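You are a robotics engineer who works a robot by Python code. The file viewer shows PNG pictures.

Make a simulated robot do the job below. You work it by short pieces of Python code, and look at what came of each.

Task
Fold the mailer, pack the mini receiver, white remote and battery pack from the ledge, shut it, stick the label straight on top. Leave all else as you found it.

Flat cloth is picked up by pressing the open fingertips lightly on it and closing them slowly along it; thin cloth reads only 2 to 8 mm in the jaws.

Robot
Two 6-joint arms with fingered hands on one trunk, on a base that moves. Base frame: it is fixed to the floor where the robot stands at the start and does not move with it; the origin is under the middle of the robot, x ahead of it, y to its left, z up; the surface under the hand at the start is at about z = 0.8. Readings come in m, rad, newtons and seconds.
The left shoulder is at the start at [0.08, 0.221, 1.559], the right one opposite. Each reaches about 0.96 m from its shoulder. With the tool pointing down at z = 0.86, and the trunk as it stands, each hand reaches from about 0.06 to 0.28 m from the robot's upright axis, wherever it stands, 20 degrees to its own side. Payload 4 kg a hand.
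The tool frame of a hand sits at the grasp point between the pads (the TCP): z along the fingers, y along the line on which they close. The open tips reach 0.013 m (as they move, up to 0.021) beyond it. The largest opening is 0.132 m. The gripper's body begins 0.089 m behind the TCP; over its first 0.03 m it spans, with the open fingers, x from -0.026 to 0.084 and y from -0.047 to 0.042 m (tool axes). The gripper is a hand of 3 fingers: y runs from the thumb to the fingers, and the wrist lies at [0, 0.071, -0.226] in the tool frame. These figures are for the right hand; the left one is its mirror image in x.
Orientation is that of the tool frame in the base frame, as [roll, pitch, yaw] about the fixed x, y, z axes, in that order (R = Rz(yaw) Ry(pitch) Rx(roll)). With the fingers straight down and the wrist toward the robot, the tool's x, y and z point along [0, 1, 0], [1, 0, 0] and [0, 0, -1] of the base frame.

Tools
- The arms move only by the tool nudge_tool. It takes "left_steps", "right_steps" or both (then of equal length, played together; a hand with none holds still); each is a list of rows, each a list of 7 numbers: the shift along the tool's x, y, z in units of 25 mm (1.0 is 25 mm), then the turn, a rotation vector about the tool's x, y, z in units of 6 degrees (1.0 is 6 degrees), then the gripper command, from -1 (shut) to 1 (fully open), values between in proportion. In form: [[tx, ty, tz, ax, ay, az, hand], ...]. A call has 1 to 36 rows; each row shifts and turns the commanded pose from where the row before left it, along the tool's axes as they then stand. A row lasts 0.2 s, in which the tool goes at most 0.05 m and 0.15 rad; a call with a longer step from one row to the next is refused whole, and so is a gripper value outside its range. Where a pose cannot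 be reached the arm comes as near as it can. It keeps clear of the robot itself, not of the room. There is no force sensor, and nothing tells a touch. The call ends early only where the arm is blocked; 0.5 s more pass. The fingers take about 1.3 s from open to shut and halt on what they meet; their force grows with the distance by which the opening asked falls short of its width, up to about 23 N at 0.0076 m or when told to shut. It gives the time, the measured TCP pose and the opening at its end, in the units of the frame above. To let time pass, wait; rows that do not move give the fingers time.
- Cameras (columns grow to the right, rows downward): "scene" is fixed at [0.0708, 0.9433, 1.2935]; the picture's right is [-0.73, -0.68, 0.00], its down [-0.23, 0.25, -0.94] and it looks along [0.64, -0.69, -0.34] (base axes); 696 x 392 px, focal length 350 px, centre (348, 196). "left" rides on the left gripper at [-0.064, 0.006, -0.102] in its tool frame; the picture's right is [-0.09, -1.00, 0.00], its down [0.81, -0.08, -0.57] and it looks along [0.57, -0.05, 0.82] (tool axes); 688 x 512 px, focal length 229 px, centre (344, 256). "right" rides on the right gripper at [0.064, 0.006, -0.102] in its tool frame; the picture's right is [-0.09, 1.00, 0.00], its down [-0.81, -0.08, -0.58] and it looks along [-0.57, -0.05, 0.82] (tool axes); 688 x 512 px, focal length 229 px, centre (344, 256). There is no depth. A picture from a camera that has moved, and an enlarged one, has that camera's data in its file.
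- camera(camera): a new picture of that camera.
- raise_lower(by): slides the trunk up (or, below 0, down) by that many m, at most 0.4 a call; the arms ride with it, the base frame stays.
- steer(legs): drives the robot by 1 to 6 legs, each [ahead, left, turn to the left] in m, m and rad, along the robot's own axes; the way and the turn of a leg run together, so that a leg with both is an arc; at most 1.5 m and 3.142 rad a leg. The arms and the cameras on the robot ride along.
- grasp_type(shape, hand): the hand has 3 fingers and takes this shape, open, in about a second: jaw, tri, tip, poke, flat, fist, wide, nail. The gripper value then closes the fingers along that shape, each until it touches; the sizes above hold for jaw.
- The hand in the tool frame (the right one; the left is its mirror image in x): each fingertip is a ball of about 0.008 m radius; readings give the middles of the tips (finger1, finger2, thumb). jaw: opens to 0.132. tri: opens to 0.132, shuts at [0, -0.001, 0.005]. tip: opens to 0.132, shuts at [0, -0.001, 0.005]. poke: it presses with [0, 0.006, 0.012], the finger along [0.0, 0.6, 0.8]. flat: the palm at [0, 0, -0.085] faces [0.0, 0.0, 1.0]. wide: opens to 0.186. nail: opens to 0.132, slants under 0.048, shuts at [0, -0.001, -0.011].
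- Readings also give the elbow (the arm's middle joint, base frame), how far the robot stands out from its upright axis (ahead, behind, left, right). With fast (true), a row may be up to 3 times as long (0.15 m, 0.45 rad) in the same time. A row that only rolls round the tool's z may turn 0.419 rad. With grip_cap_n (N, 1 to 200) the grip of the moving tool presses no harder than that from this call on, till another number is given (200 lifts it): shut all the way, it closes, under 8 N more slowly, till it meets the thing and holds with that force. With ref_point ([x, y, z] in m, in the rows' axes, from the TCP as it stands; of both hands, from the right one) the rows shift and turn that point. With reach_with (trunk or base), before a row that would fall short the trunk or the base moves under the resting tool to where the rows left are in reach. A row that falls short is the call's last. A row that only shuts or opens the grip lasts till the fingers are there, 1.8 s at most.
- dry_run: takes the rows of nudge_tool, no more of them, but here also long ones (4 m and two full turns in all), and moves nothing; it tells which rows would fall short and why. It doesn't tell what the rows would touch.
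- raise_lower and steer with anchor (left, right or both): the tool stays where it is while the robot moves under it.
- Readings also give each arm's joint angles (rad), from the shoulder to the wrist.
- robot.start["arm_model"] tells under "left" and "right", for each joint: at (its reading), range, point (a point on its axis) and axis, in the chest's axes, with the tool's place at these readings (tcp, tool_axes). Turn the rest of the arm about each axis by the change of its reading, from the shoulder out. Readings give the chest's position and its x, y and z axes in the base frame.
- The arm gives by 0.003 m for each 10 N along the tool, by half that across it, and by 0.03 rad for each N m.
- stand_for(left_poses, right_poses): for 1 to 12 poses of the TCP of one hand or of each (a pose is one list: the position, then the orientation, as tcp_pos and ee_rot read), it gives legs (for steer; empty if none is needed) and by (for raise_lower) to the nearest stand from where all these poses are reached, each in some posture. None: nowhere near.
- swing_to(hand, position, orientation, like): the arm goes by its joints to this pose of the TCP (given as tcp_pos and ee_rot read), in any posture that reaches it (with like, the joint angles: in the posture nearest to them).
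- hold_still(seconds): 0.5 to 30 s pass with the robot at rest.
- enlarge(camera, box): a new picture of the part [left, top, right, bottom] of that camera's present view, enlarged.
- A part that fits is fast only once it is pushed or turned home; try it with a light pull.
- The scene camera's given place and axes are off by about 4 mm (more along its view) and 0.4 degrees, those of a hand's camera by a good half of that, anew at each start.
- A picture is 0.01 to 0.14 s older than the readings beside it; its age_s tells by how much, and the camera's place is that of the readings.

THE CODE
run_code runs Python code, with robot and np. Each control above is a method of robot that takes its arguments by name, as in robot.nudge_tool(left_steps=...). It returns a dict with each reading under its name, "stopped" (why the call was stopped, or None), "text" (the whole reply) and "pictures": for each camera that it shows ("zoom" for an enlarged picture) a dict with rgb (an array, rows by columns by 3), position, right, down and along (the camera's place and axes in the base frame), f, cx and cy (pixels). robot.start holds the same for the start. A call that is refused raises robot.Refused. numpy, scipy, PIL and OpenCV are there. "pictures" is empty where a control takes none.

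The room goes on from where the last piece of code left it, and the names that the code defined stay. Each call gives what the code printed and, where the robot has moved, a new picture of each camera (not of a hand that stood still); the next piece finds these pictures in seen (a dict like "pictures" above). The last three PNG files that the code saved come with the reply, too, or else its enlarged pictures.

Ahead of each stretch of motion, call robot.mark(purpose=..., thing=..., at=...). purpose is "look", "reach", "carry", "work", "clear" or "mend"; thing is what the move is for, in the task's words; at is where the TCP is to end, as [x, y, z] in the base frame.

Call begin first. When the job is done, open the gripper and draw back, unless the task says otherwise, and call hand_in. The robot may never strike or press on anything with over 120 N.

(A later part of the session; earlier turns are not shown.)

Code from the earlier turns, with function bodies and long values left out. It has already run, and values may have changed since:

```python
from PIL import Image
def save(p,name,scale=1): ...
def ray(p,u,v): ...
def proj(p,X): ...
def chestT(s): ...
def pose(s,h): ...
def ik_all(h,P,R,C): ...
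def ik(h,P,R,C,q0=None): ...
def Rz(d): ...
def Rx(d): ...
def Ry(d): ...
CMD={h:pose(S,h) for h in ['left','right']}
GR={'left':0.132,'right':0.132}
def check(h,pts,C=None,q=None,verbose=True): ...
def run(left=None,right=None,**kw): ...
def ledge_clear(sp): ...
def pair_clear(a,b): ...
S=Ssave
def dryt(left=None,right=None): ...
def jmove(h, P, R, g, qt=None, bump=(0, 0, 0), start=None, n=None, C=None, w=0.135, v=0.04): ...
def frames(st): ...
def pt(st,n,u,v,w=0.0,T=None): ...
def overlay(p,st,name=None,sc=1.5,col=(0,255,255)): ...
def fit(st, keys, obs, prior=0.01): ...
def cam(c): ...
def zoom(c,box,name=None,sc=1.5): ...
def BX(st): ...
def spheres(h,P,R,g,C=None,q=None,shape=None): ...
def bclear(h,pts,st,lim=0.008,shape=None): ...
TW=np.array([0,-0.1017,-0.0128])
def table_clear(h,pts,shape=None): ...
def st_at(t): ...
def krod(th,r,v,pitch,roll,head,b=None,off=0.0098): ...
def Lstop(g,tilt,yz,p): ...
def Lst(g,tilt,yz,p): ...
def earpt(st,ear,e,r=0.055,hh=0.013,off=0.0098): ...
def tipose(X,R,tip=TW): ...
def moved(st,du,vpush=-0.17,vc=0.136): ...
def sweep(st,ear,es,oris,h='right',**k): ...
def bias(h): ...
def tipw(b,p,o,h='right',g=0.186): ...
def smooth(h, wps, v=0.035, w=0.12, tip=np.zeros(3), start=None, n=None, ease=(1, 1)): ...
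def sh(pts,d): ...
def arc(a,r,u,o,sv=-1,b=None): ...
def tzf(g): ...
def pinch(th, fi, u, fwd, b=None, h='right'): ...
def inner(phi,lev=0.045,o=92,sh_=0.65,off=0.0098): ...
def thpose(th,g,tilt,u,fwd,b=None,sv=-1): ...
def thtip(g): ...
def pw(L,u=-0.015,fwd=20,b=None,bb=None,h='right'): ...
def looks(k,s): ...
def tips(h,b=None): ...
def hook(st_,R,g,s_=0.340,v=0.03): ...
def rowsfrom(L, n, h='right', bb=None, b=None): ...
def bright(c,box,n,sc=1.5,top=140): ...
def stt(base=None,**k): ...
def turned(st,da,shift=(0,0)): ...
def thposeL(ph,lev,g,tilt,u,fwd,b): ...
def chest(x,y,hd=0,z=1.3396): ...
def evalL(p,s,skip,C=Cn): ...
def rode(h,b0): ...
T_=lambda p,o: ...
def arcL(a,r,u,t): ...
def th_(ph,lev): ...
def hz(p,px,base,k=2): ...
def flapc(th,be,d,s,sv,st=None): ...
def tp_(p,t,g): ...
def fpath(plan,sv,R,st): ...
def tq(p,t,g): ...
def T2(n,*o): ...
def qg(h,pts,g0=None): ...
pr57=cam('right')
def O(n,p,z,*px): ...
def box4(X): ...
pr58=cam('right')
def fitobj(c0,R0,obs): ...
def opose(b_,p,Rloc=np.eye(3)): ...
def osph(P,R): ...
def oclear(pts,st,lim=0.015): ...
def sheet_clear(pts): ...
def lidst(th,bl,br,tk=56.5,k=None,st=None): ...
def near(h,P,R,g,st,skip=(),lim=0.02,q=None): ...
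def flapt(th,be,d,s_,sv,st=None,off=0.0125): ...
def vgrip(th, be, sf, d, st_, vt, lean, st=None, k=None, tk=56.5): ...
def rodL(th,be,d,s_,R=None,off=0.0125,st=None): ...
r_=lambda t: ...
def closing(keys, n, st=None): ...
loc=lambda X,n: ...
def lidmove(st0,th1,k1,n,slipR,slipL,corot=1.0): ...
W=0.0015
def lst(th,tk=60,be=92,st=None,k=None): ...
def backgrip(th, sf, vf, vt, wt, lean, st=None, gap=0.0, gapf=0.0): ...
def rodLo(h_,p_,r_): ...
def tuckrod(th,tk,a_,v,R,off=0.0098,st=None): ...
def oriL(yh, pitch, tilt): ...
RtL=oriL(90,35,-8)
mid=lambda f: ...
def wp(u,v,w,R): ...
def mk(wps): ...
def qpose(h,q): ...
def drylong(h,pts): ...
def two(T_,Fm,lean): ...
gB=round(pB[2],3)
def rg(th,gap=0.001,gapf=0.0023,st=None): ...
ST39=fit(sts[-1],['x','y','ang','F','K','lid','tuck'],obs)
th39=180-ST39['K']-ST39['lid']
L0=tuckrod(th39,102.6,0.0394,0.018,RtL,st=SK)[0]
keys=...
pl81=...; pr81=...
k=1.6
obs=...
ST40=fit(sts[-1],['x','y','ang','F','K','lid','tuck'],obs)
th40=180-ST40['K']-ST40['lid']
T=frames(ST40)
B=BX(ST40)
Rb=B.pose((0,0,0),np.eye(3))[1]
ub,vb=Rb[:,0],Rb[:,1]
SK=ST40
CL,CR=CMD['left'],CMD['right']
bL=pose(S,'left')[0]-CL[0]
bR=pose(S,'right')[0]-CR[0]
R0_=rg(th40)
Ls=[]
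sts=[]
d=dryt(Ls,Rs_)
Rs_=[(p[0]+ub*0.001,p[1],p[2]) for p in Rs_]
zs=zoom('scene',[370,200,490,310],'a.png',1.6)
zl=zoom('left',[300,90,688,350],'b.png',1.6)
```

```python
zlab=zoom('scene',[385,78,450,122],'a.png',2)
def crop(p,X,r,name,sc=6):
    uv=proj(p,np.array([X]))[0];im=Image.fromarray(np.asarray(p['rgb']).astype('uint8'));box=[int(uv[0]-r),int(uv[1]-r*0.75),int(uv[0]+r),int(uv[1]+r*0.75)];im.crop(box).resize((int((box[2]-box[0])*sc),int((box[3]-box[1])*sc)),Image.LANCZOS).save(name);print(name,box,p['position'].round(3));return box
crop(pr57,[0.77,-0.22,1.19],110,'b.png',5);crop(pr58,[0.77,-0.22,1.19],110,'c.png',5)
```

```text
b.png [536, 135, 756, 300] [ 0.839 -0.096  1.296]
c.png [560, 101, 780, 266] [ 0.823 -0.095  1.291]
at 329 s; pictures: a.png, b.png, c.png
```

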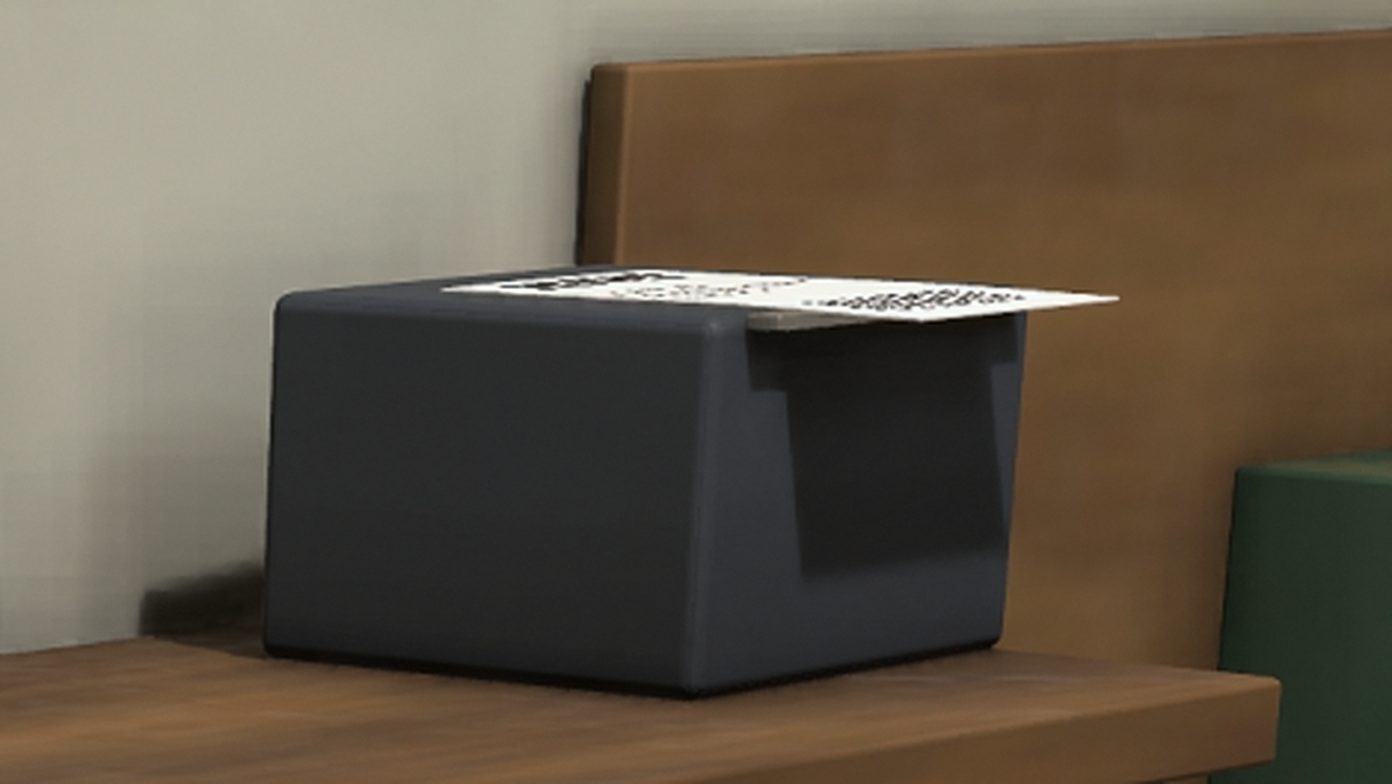

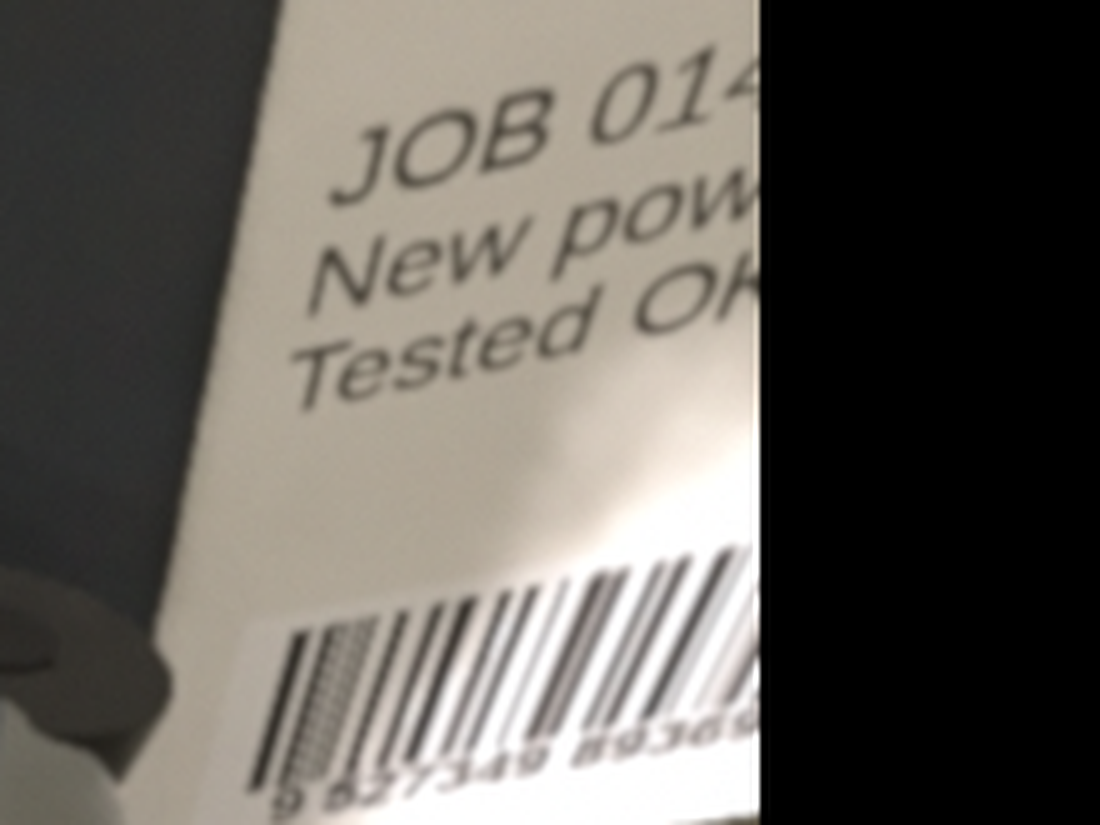

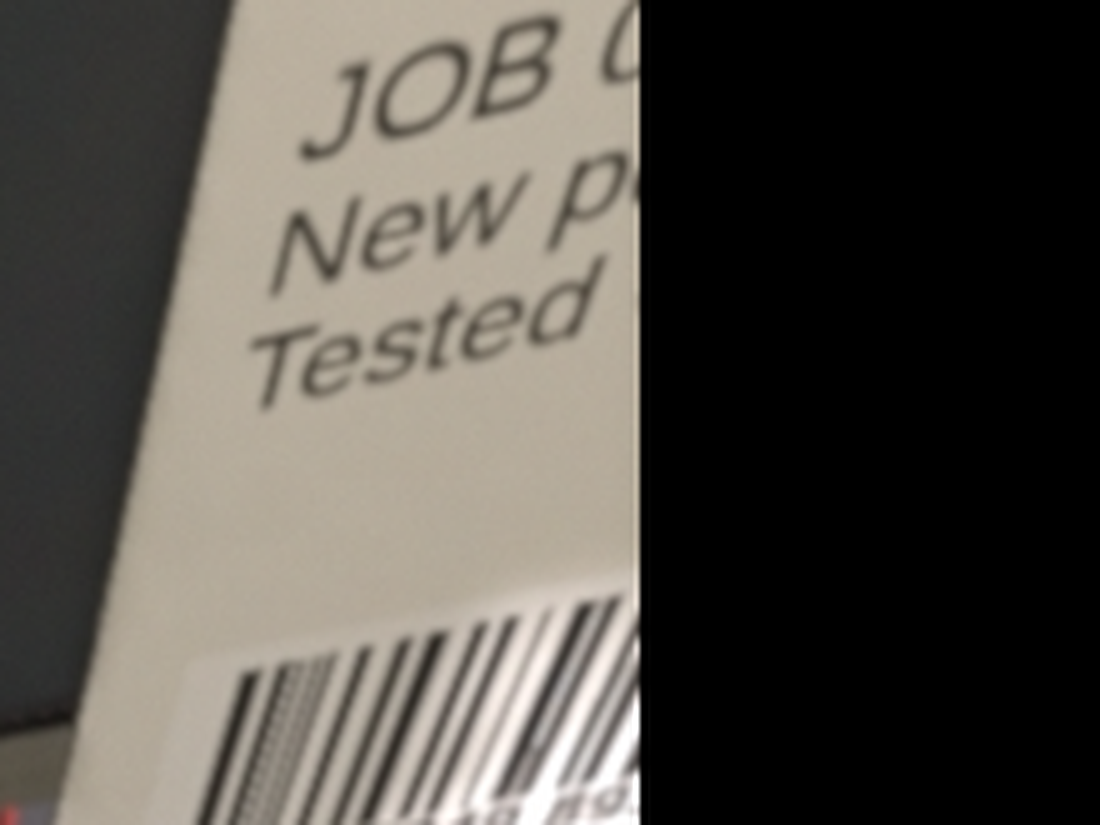

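```python
for nm,px,yy in [('FL',(920,321),-0.183),('BL',(441,289),-0.180),('FR',(1119,298),-0.259),('BR',(650,270),-0.256),('lipFL',(780,315),-0.178),('lipFLb',(780,329),-0.178),('blockFL',(712,322),-0.160)]:
    o,d=ray(zlab,px[0]/2,px[1]/2);print(nm,(o+d*(yy-o[1])/d[1]).round(4))
def oriH(yaw,pitch,roll=0):
    # tool z level along heading yaw, pitched down; y (thumb to fingers) up
    return Rz(yaw)@Ry(pitch)@Rx(roll)@np.array([[0,0,1],[1,0,0],[0,1,0.]])
C=chestT(S);qR=np.array(S['right_joint angles']);qL=np.array(S['left_joint angles'])
for nm,P,R in [('view',(0.66,-0.215,1.24),oriH(0,18)),('grasp',(0.733,-0.22,1.1994),oriH(-1,0)),('place',B.p(-0.045,-0.02,0.075+0.038),oriH(6.5,21))]:
    print(nm,[(q.round(2),round(m,2)) for q,m in ik_all('right',np.array(P),R,C)])
```

```text
FL [ 0.7291 -0.183   1.199 ]
BL [ 0.8401 -0.18    1.2009]
FR [ 0.7278 -0.259   1.1993]
BR [ 0.8383 -0.256   1.2009]
lipFL [ 0.7577 -0.178   1.1993]
lipFLb [ 0.7575 -0.178   1.1966]
blockFL [ 0.762  -0.16    1.1988]
view [(array([ 0.64,  0.12,  0.  ,  2.2 ,  0.25, -1.81, -0.34]), np.float64(0.2)), (array([ 0.64,  0.12,  0.  ,  2.2 , -2.9 ,  1.81,  2.8 ]), np.float64(-0.03))]
grasp [(array([ 0.6 ,  0.08,  0.  ,  1.9 ,  0.33, -1.18, -0.4 ]), np.float64(0.66)), (array([ 0.6 ,  0.08,  0.  ,  1.9 , -2.81,  1.18,  2.74]), np.float64(0.05))]
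place [(array([-0.99, -0.32,  0.  ,  1.6 , -0.5 , -1.07,  1.24]), np.float64(0.83)), (array([-0.99, -0.32,  0.  ,  1.6 ,  2.65,  1.07, -1.9 ]), np.float64(0.22))]
at 329 s; pictures: none, as the robot has not moved
```

```python
P,R=CMD['right'];g=GR['right']
up=[(P+ub*0.004+np.array([0,0,0.006]),R,g),(P+ub*0.007+np.array([0,-0.002,0.022]),R,g),(P+ub*0.008+np.array([0,-0.008,0.042]),R,g)]
d=dryt(None,up);print(d)
robot.mark(purpose='clear',thing='mailer lid',at=[float(x) for x in up[-1][0]])
run(None,up)
pr83=cam('right');zs=zoom('scene',[370,200,490,310],'a.png',1.6);pl83=cam('left');zl=zoom('left',[300,30,660,310],'b.png',1.6)
```

```text
every row is in reach
right P [0.5287 0.1813 0.8948] err mm [-2.2  1.2  1.3] rot deg [-0.  -0.5  0.4] w 0.0947
at 330 s; pictures: scene, right, a.png, b.png
```

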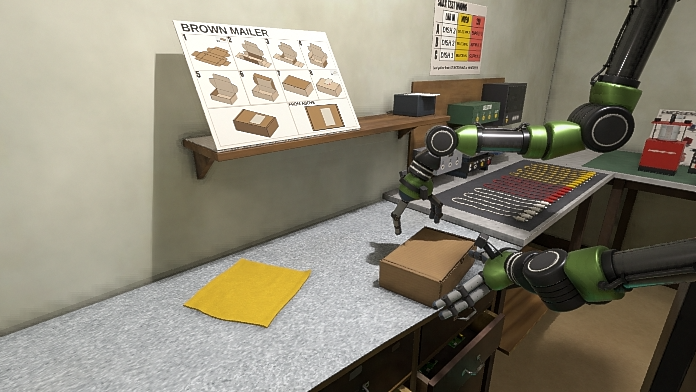

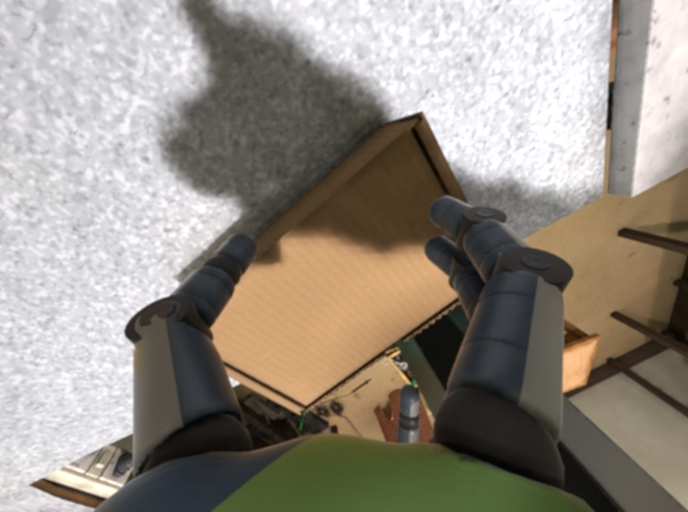

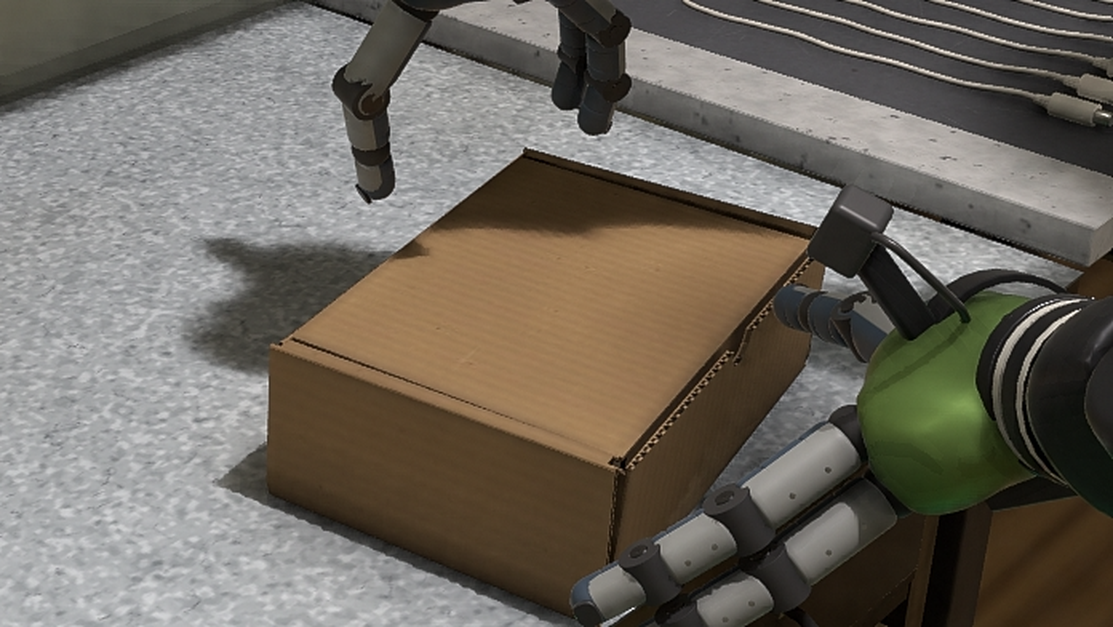

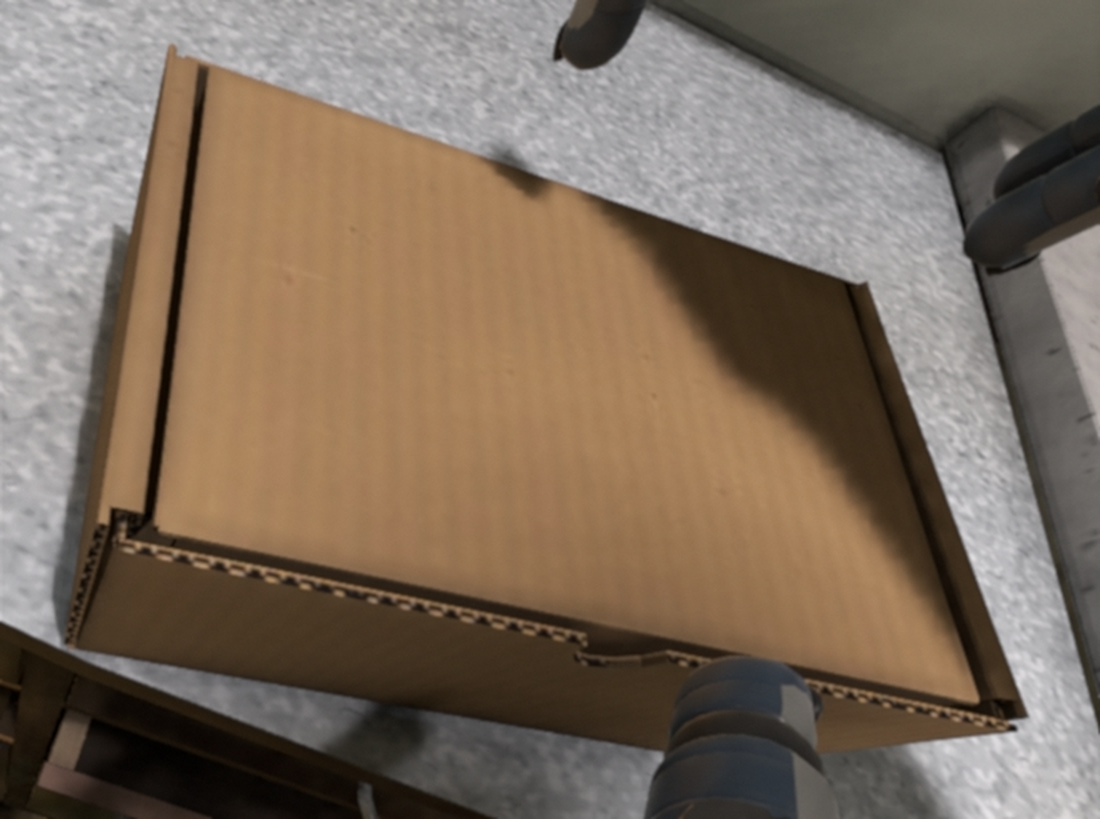

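```python
k=1.6
obs=[(zl,k,'lid',(0.1495,0.112,-W),(210,68)),(zl,k,'lid',(0.1495,-0.112,-W),(847,285)),(zl,k,'lid',(0.298,0.112,-W),(155,527)),(zl,k,'lid',(0.298,-0.112,-W),(979,702)),(zl,k,'oL',(0.077,0.196,-W),(169,46)),(zl,k,'oL',(-0.077,0.123,-W),(66,642)),(zl,k,'oR',(-0.077,-0.196,-W),(1027,716)),(zl,k,'oR',(0.077,-0.196,-W),(867,282)),(zl,k,'F',(-0.1495,0.1195,0),(118,546)),
(zs,k,'oL',(0.077,0.196,-W),(270,346)),(zs,k,'oL',(0.077,0.123,-W),(268,492)),(zs,k,'oL',(-0.077,0.196,-W),(612,470)),(zs,k,'oR',(0.077,-0.196,-W),(526,150)),(zs,k,'lid',(0.1495,0.112,-W),(292,338)),(zs,k,'lid',(0.298,0.112,-W),(622,457)),(zs,k,'lid',(0.298,-0.112,-W),(812,240)),(pr83,1,'oR',(0.077,-0.196,-W),(422,112)),(pr83,1,'lid',(0.298,0.112,-W),(305,407))]
ST41=fit(lst(0,90,88,st=ST40),['x','y','ang','F','K','lid','z'],obs);print('theta',180-ST41['K']-ST41['lid'])
B=BX(ST41);Rb=B.pose((0,0,0),np.eye(3))[1];ub,vb=Rb[:,0],Rb[:,1]
print([pt(ST41,'lid',s_,v,-W).round(4).tolist() for s_ in (0.1495,0.298) for v in (0.112,-0.112)])
C=chestT(S);qR=np.array(S['right_joint angles']);qL=np.array(S['left_joint angles'])
PV=np.array([0.665,-0.218,1.228]);RV=oriH(-1,12)
Rp=qg('right',jmove('right',PV,RV,0.036,qt=[0.64,0.12,0,2.2,0.25,-1.7,-0.34],bump=(-0.06,0,0.0),w=0.14,v=0.042))
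q=qR
for p in Rp[::2]:
    q,m=ik('right',p[0],p[1],C,q);sp_=spheres('right',*p,q=q);print(p[0].round(3),round(p[2],3),q.round(2),'m%.2f ledge %.3f xmax %.3f'%(m,ledge_clear(sp_),(sp_[:,0]+sp_[:,3]).max()))
print(len(Rp),dryt(None,Rp))
```

```text
{'x': 0.4654, 'y': 0.2107, 'ang': 5.7, 'F': 85.1, 'K': 93.1, 'lid': 88.0, 'z': 0.0005} res mm [0.4 2.1 0.4 1.1 0.5 1.4 2.1 2.  0.1 0.6 0.8 1.1 1.2 2.4 0.9 0.3 1.1 1.9]
theta -1.0986317535771946
[[0.5264, 0.3293, 0.8504], [0.5488, 0.1065, 0.8504], [0.3787, 0.3145, 0.8476], [0.4011, 0.0916, 0.8476]]
[0.536 0.172 0.898] 0.095 [-0.41  0.08  0.    1.49  0.14 -1.07  2.49] m0.51 ledge 0.139 xmax 0.607
[0.568 0.118 0.931] 0.088 [-0.31  0.02  0.    1.63  0.15 -1.14  2.19] m0.81 ledge 0.107 xmax 0.623
[0.599 0.055 0.974] 0.08 [-0.18 -0.03  0.    1.78  0.16 -1.21  1.83] m0.79 ledge 0.089 xmax 0.632
[ 0.624 -0.007  1.021] 0.073 [-0.04 -0.07  0.    1.91  0.18 -1.29  1.45] m0.66 ledge 0.085 xmax 0.643
[ 0.644 -0.064  1.069] 0.066 [ 0.12 -0.09  0.    2.01  0.2  -1.36  1.06] m0.56 ledge 0.041 xmax 0.668
[ 0.659 -0.114  1.117] 0.058 [ 0.27 -0.08  0.    2.08  0.23 -1.43  0.68] m0.49 ledge 0.026 xmax 0.685
[ 0.668 -0.157  1.16 ] 0.051 [ 0.42 -0.04  0.    2.12  0.25 -1.5   0.32] m0.44 ledge 0.030 xmax 0.695
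[ 0.67  -0.191  1.198] 0.043 [ 0.54  0.    0.    2.15  0.27 -1.56 -0.03] m0.41 ledge 0.040 xmax 0.696
[ 0.666 -0.215  1.225] 0.036 [ 0.63  0.04  0.    2.17  0.27 -1.61 -0.31] m0.39 ledge 0.067 xmax 0.689
18 every row is in reach
at 330 s; pictures: scene
```

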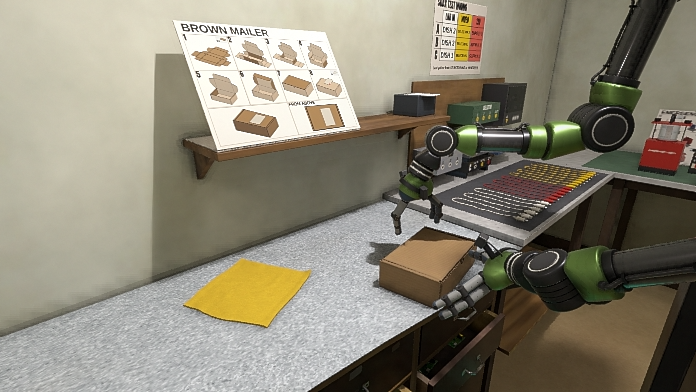

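```python
Rp=qg('right',jmove('right',PV,RV,0.036,qt=[0.64,0.12,0,2.2,0.25,-1.7,-0.34],bump=(-0.08,0,0.0),w=0.14,v=0.042))
print('ledge',min(ledge_clear(spheres('right',*p)) for p in Rp));bclear('right',Rp[:8],ST41,0.03);print('pair',min(pair_clear(spheres('right',*p),spheres('left',*CMD['left'],0.186)) for p in Rp))
d=dryt(None,Rp);print(d)
if 'every row' in d:
    robot.mark(purpose='reach',thing='label',at=[0.733,-0.22,1.199])
    run(None,Rp)
    pr84=cam('right');save(pr84,'a.png',2);zlab2=zoom('scene',[385,78,470,126],'b.png',2)
```

```text
ledge 0.03898586830431716
right near: {}
pair 0.14958560293096054
every row is in reach
right P [ 0.6613 -0.2162  1.2288] err mm [-3.7  1.8  0.8] rot deg [ 0.2 -0.5 -0.1] w 0.0355
at 334 s; pictures: scene, right, a.png, b.png
```

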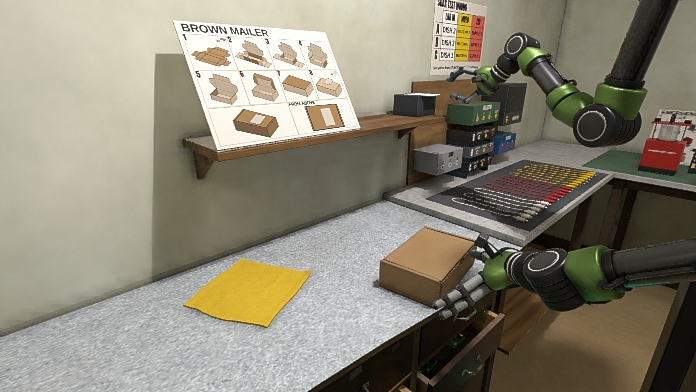

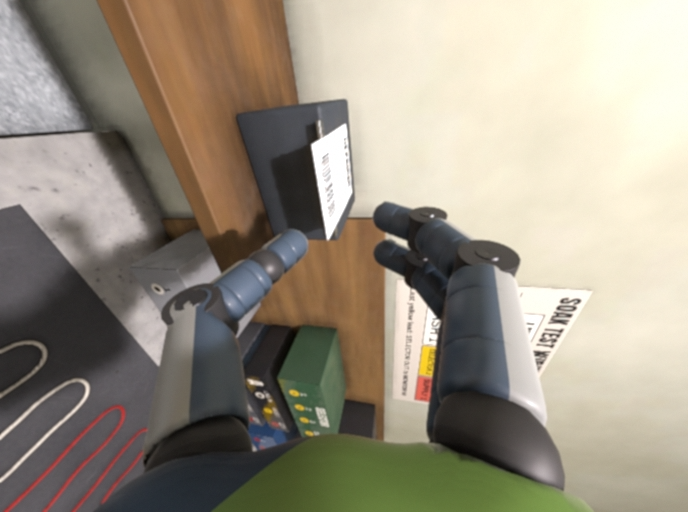

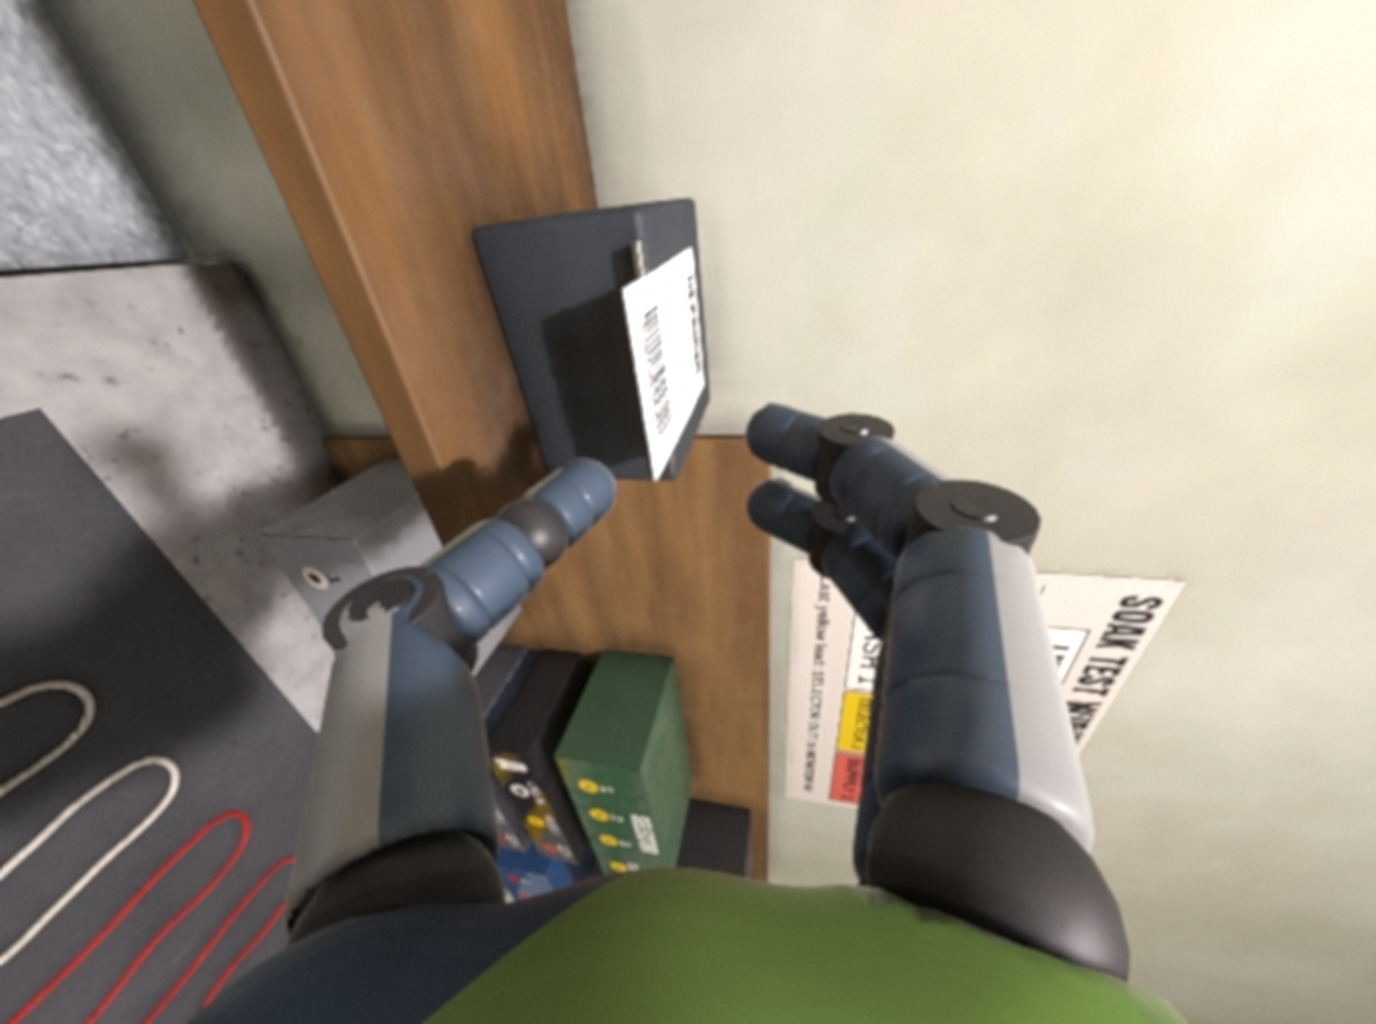

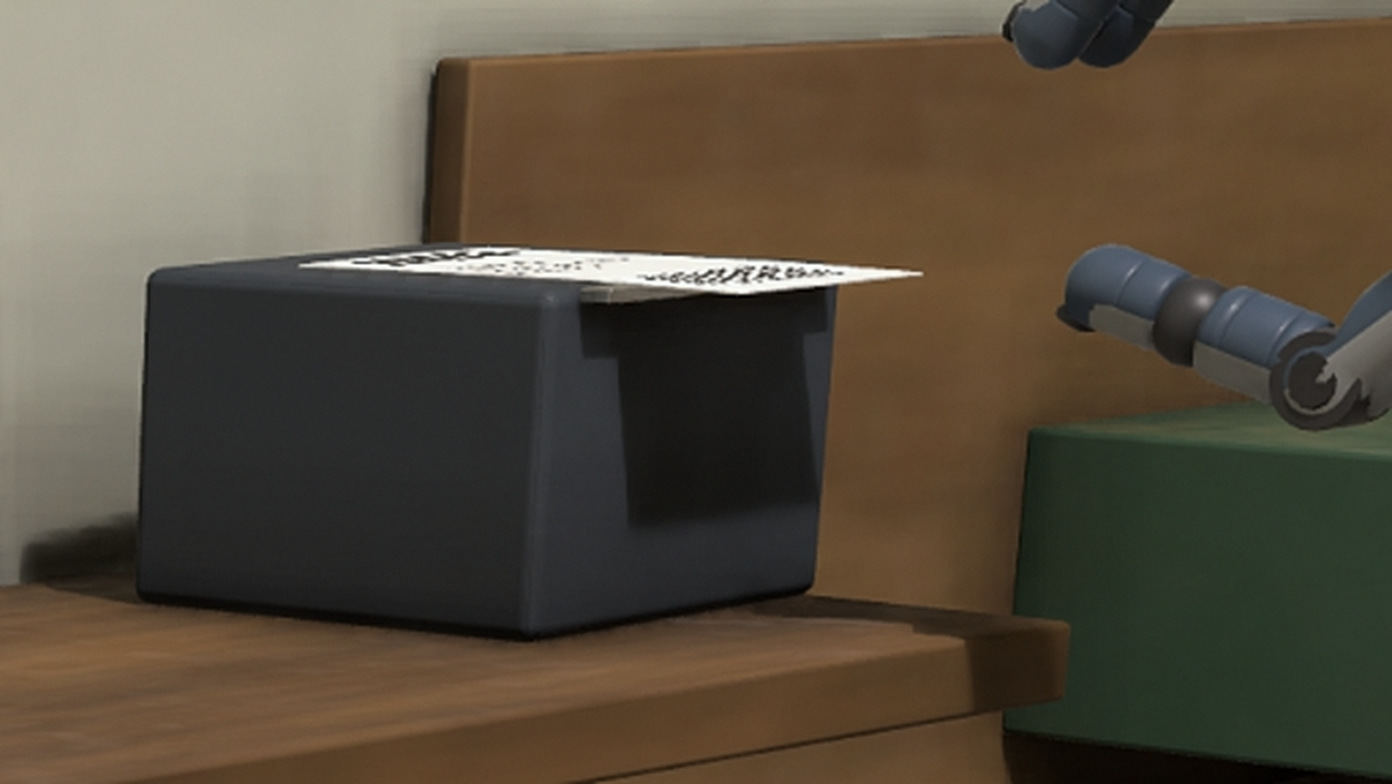

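```python
zr=zoom('right',[265,110,405,250],'a.png',2)
ZZ=zr
for i,f in enumerate(S['right_fingertips']):
    P,R=pose(S,'right');X=P+R@np.array(f);print(i,X.round(4),(proj(zlab2,np.array([X]))[0]*2).round(0))
FL=T2('FL',(pr84,622,288),(zlab2,748,296));FR=T2('FR',(pr84,654,480),(zlab2,923,272));BL=T2('BL',(pr84,692,247),(zlab2,298,267));BR=T2('BR',(pr84,706,383),(zlab2,462,247))
```

```text
0 [ 0.6728 -0.2036  1.253 ] [1048.   30.]
1 [ 0.6721 -0.2286  1.2532] [1109.   26.]
2 [ 0.6609 -0.2157  1.2022] [1106.  284.]
FL [ 0.723  -0.1757  1.2005] [1.3 1.3]
FR [ 0.7232 -0.2509  1.2008] [0.7 0.7]
BL [ 0.8388 -0.1775  1.2016] [0.9 0.9]
BR [ 0.8455 -0.2545  1.2018] [1. 1.]
at 334 s; pictures: a.png
```

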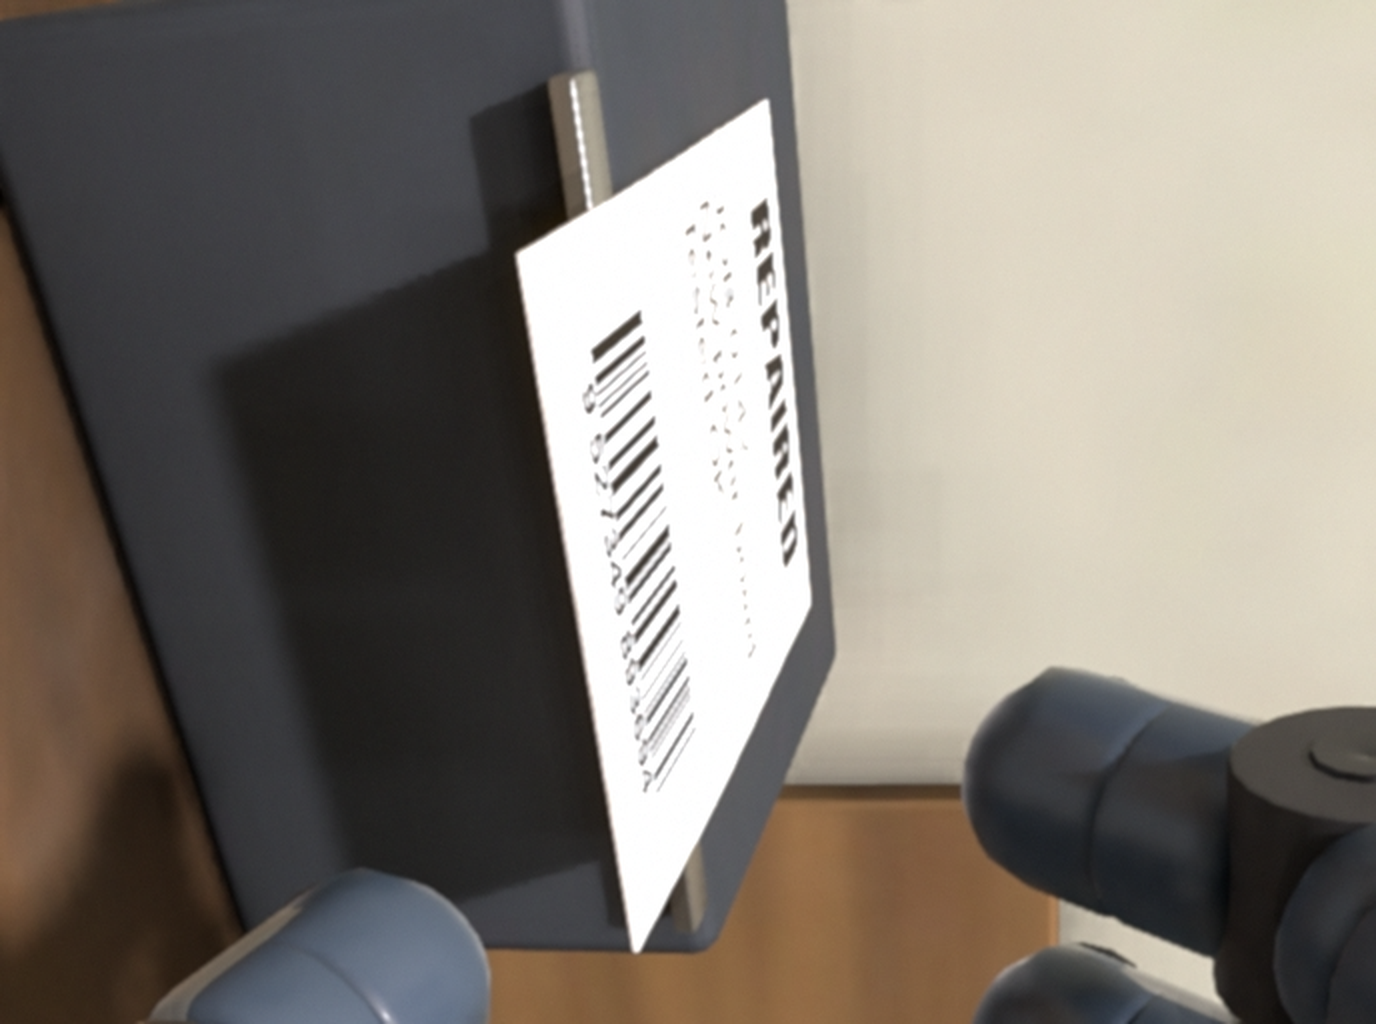

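```python
lip=T2('lip',(zr,572,75),(zlab2,606,289))
for nm,a_,b__ in [('FL',(517,253),(748,296)),('FR',(635,953),(923,272)),('BL',(768,98),(298,267)),('BR',(811,605),(462,247))]: T2(nm,(zr,*a_),(zlab2,*b__))
bR=np.array([-0.0025,0.0012,0.0006])
PG=np.array([0.7315,-0.2135,1.2008]);RG=oriH(-1,0)
Rp=qg('right',smooth('right',[(np.array([0.695,-0.2135,1.205])-bR,oriH(-1,3),0.026),(np.array([0.712,-0.2135,1.2008])-bR,RG,0.026),(PG-bR,RG,0.026)],v=0.018,w=0.08))
print(len(Rp),'ledge',[round(ledge_clear(spheres('right',*p)),3) for p in Rp]);d=dryt(None,Rp);print(d)
if 'every row' in d:
    robot.mark(purpose='reach',thing='label',at=[float(x) for x in PG])
    run(None,Rp)
    zr2=zoom('right',[250,150,450,330],'a.png',2);zlab3=zoom('scene',[400,78,465,116],'b.png',2)
```

```text
lip [ 0.7507 -0.1648  1.2007] [0.4 0.4]
FL [ 0.7233 -0.1762  1.2006] [1.4 1.4]
FR [ 0.7237 -0.2516  1.201 ] [1. 1.]
BL [ 0.8388 -0.1774  1.2016] [0.9 0.9]
BR [ 0.8464 -0.2563  1.2008] [0.1 0.1]
6 ledge [np.float64(0.063), np.float64(0.052), np.float64(0.038), np.float64(0.024), np.float64(0.013), np.float64(0.01)]
every row is in reach
right P [ 0.7314 -0.211   1.2031] err mm [-2.6  3.7  2.9] rot deg [ 0.2 -0.3  0.3] w 0.0256
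at 336 s; pictures: scene, right, a.png, b.png
```

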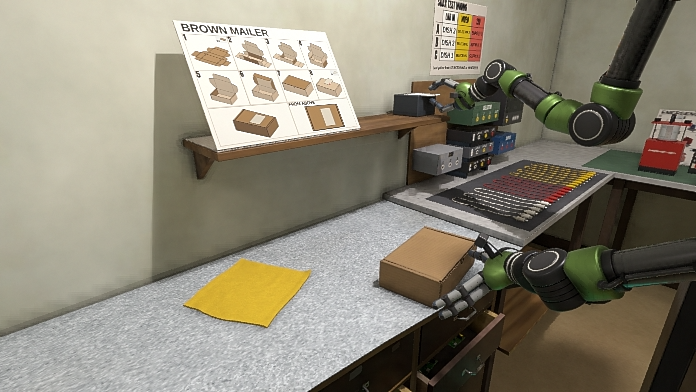

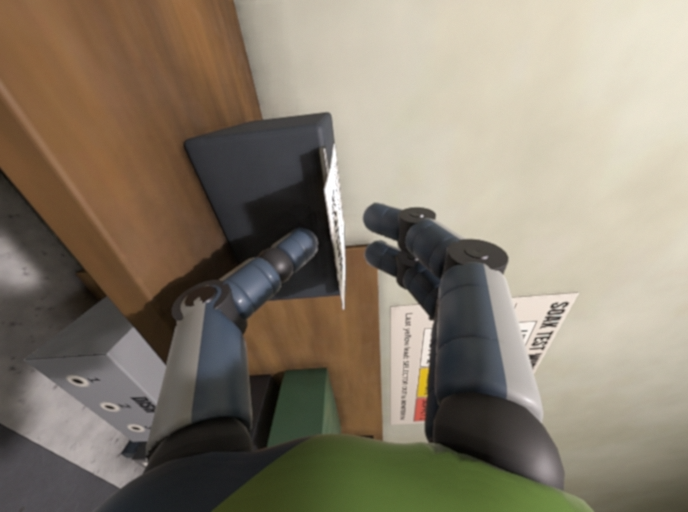

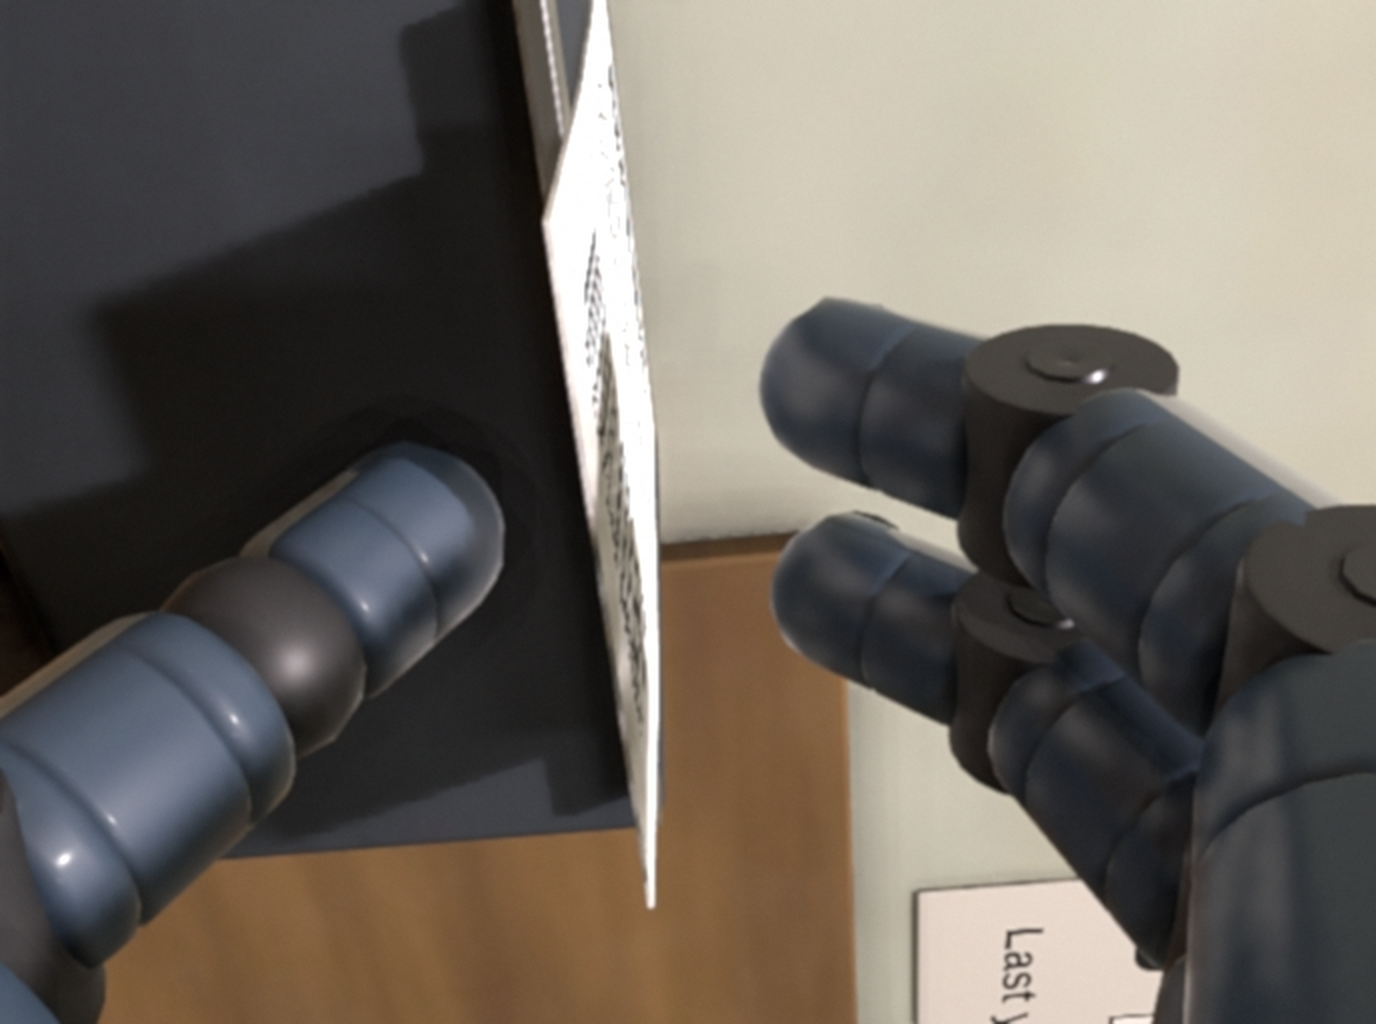

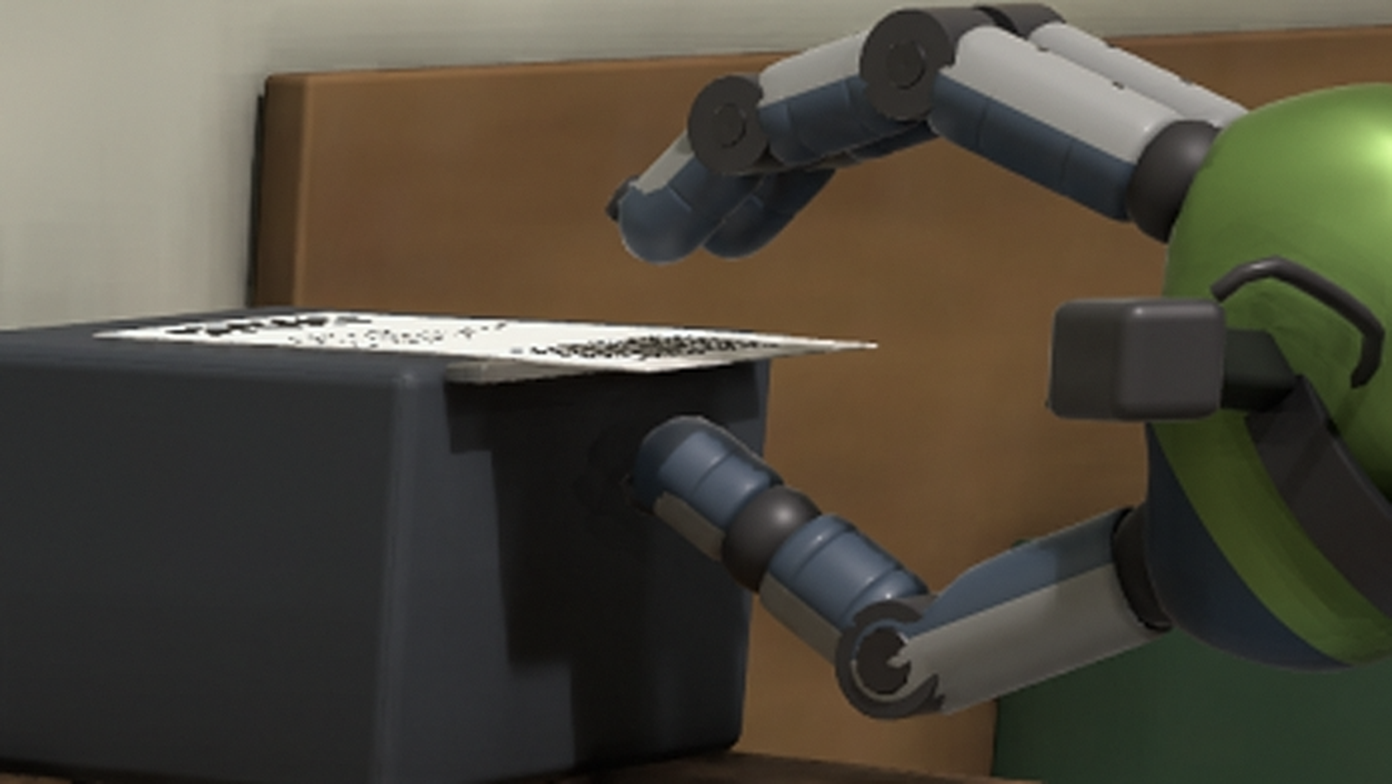

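```python
P,R=CMD['right'];P1=P+np.array([0.0003,-0.0022,-0.0015])
robot.mark(purpose='reach',thing='label (pinch its free end)',at=[float(x) for x in PG])
run(None,[(P1,R,0.014),(P1,R,0.0)],grip_cap_n=12)
print(S['right_fingertips'])
zr3=zoom('right',[250,150,450,330],'a.png',2);zlab4=zoom('scene',[400,78,465,116],'b.png',2)
```

```text
right P [ 0.7324 -0.2147  1.2002] err mm [-1.9  2.2  1.5] rot deg [ 0.3 -0.4  0.2] w 0.0002
[[0.0123, 0.0059, 0.005], [-0.012, 0.0064, 0.0042], [-0.0003, -0.0068, 0.0029]]
at 337 s; pictures: scene, right, a.png, b.png
```

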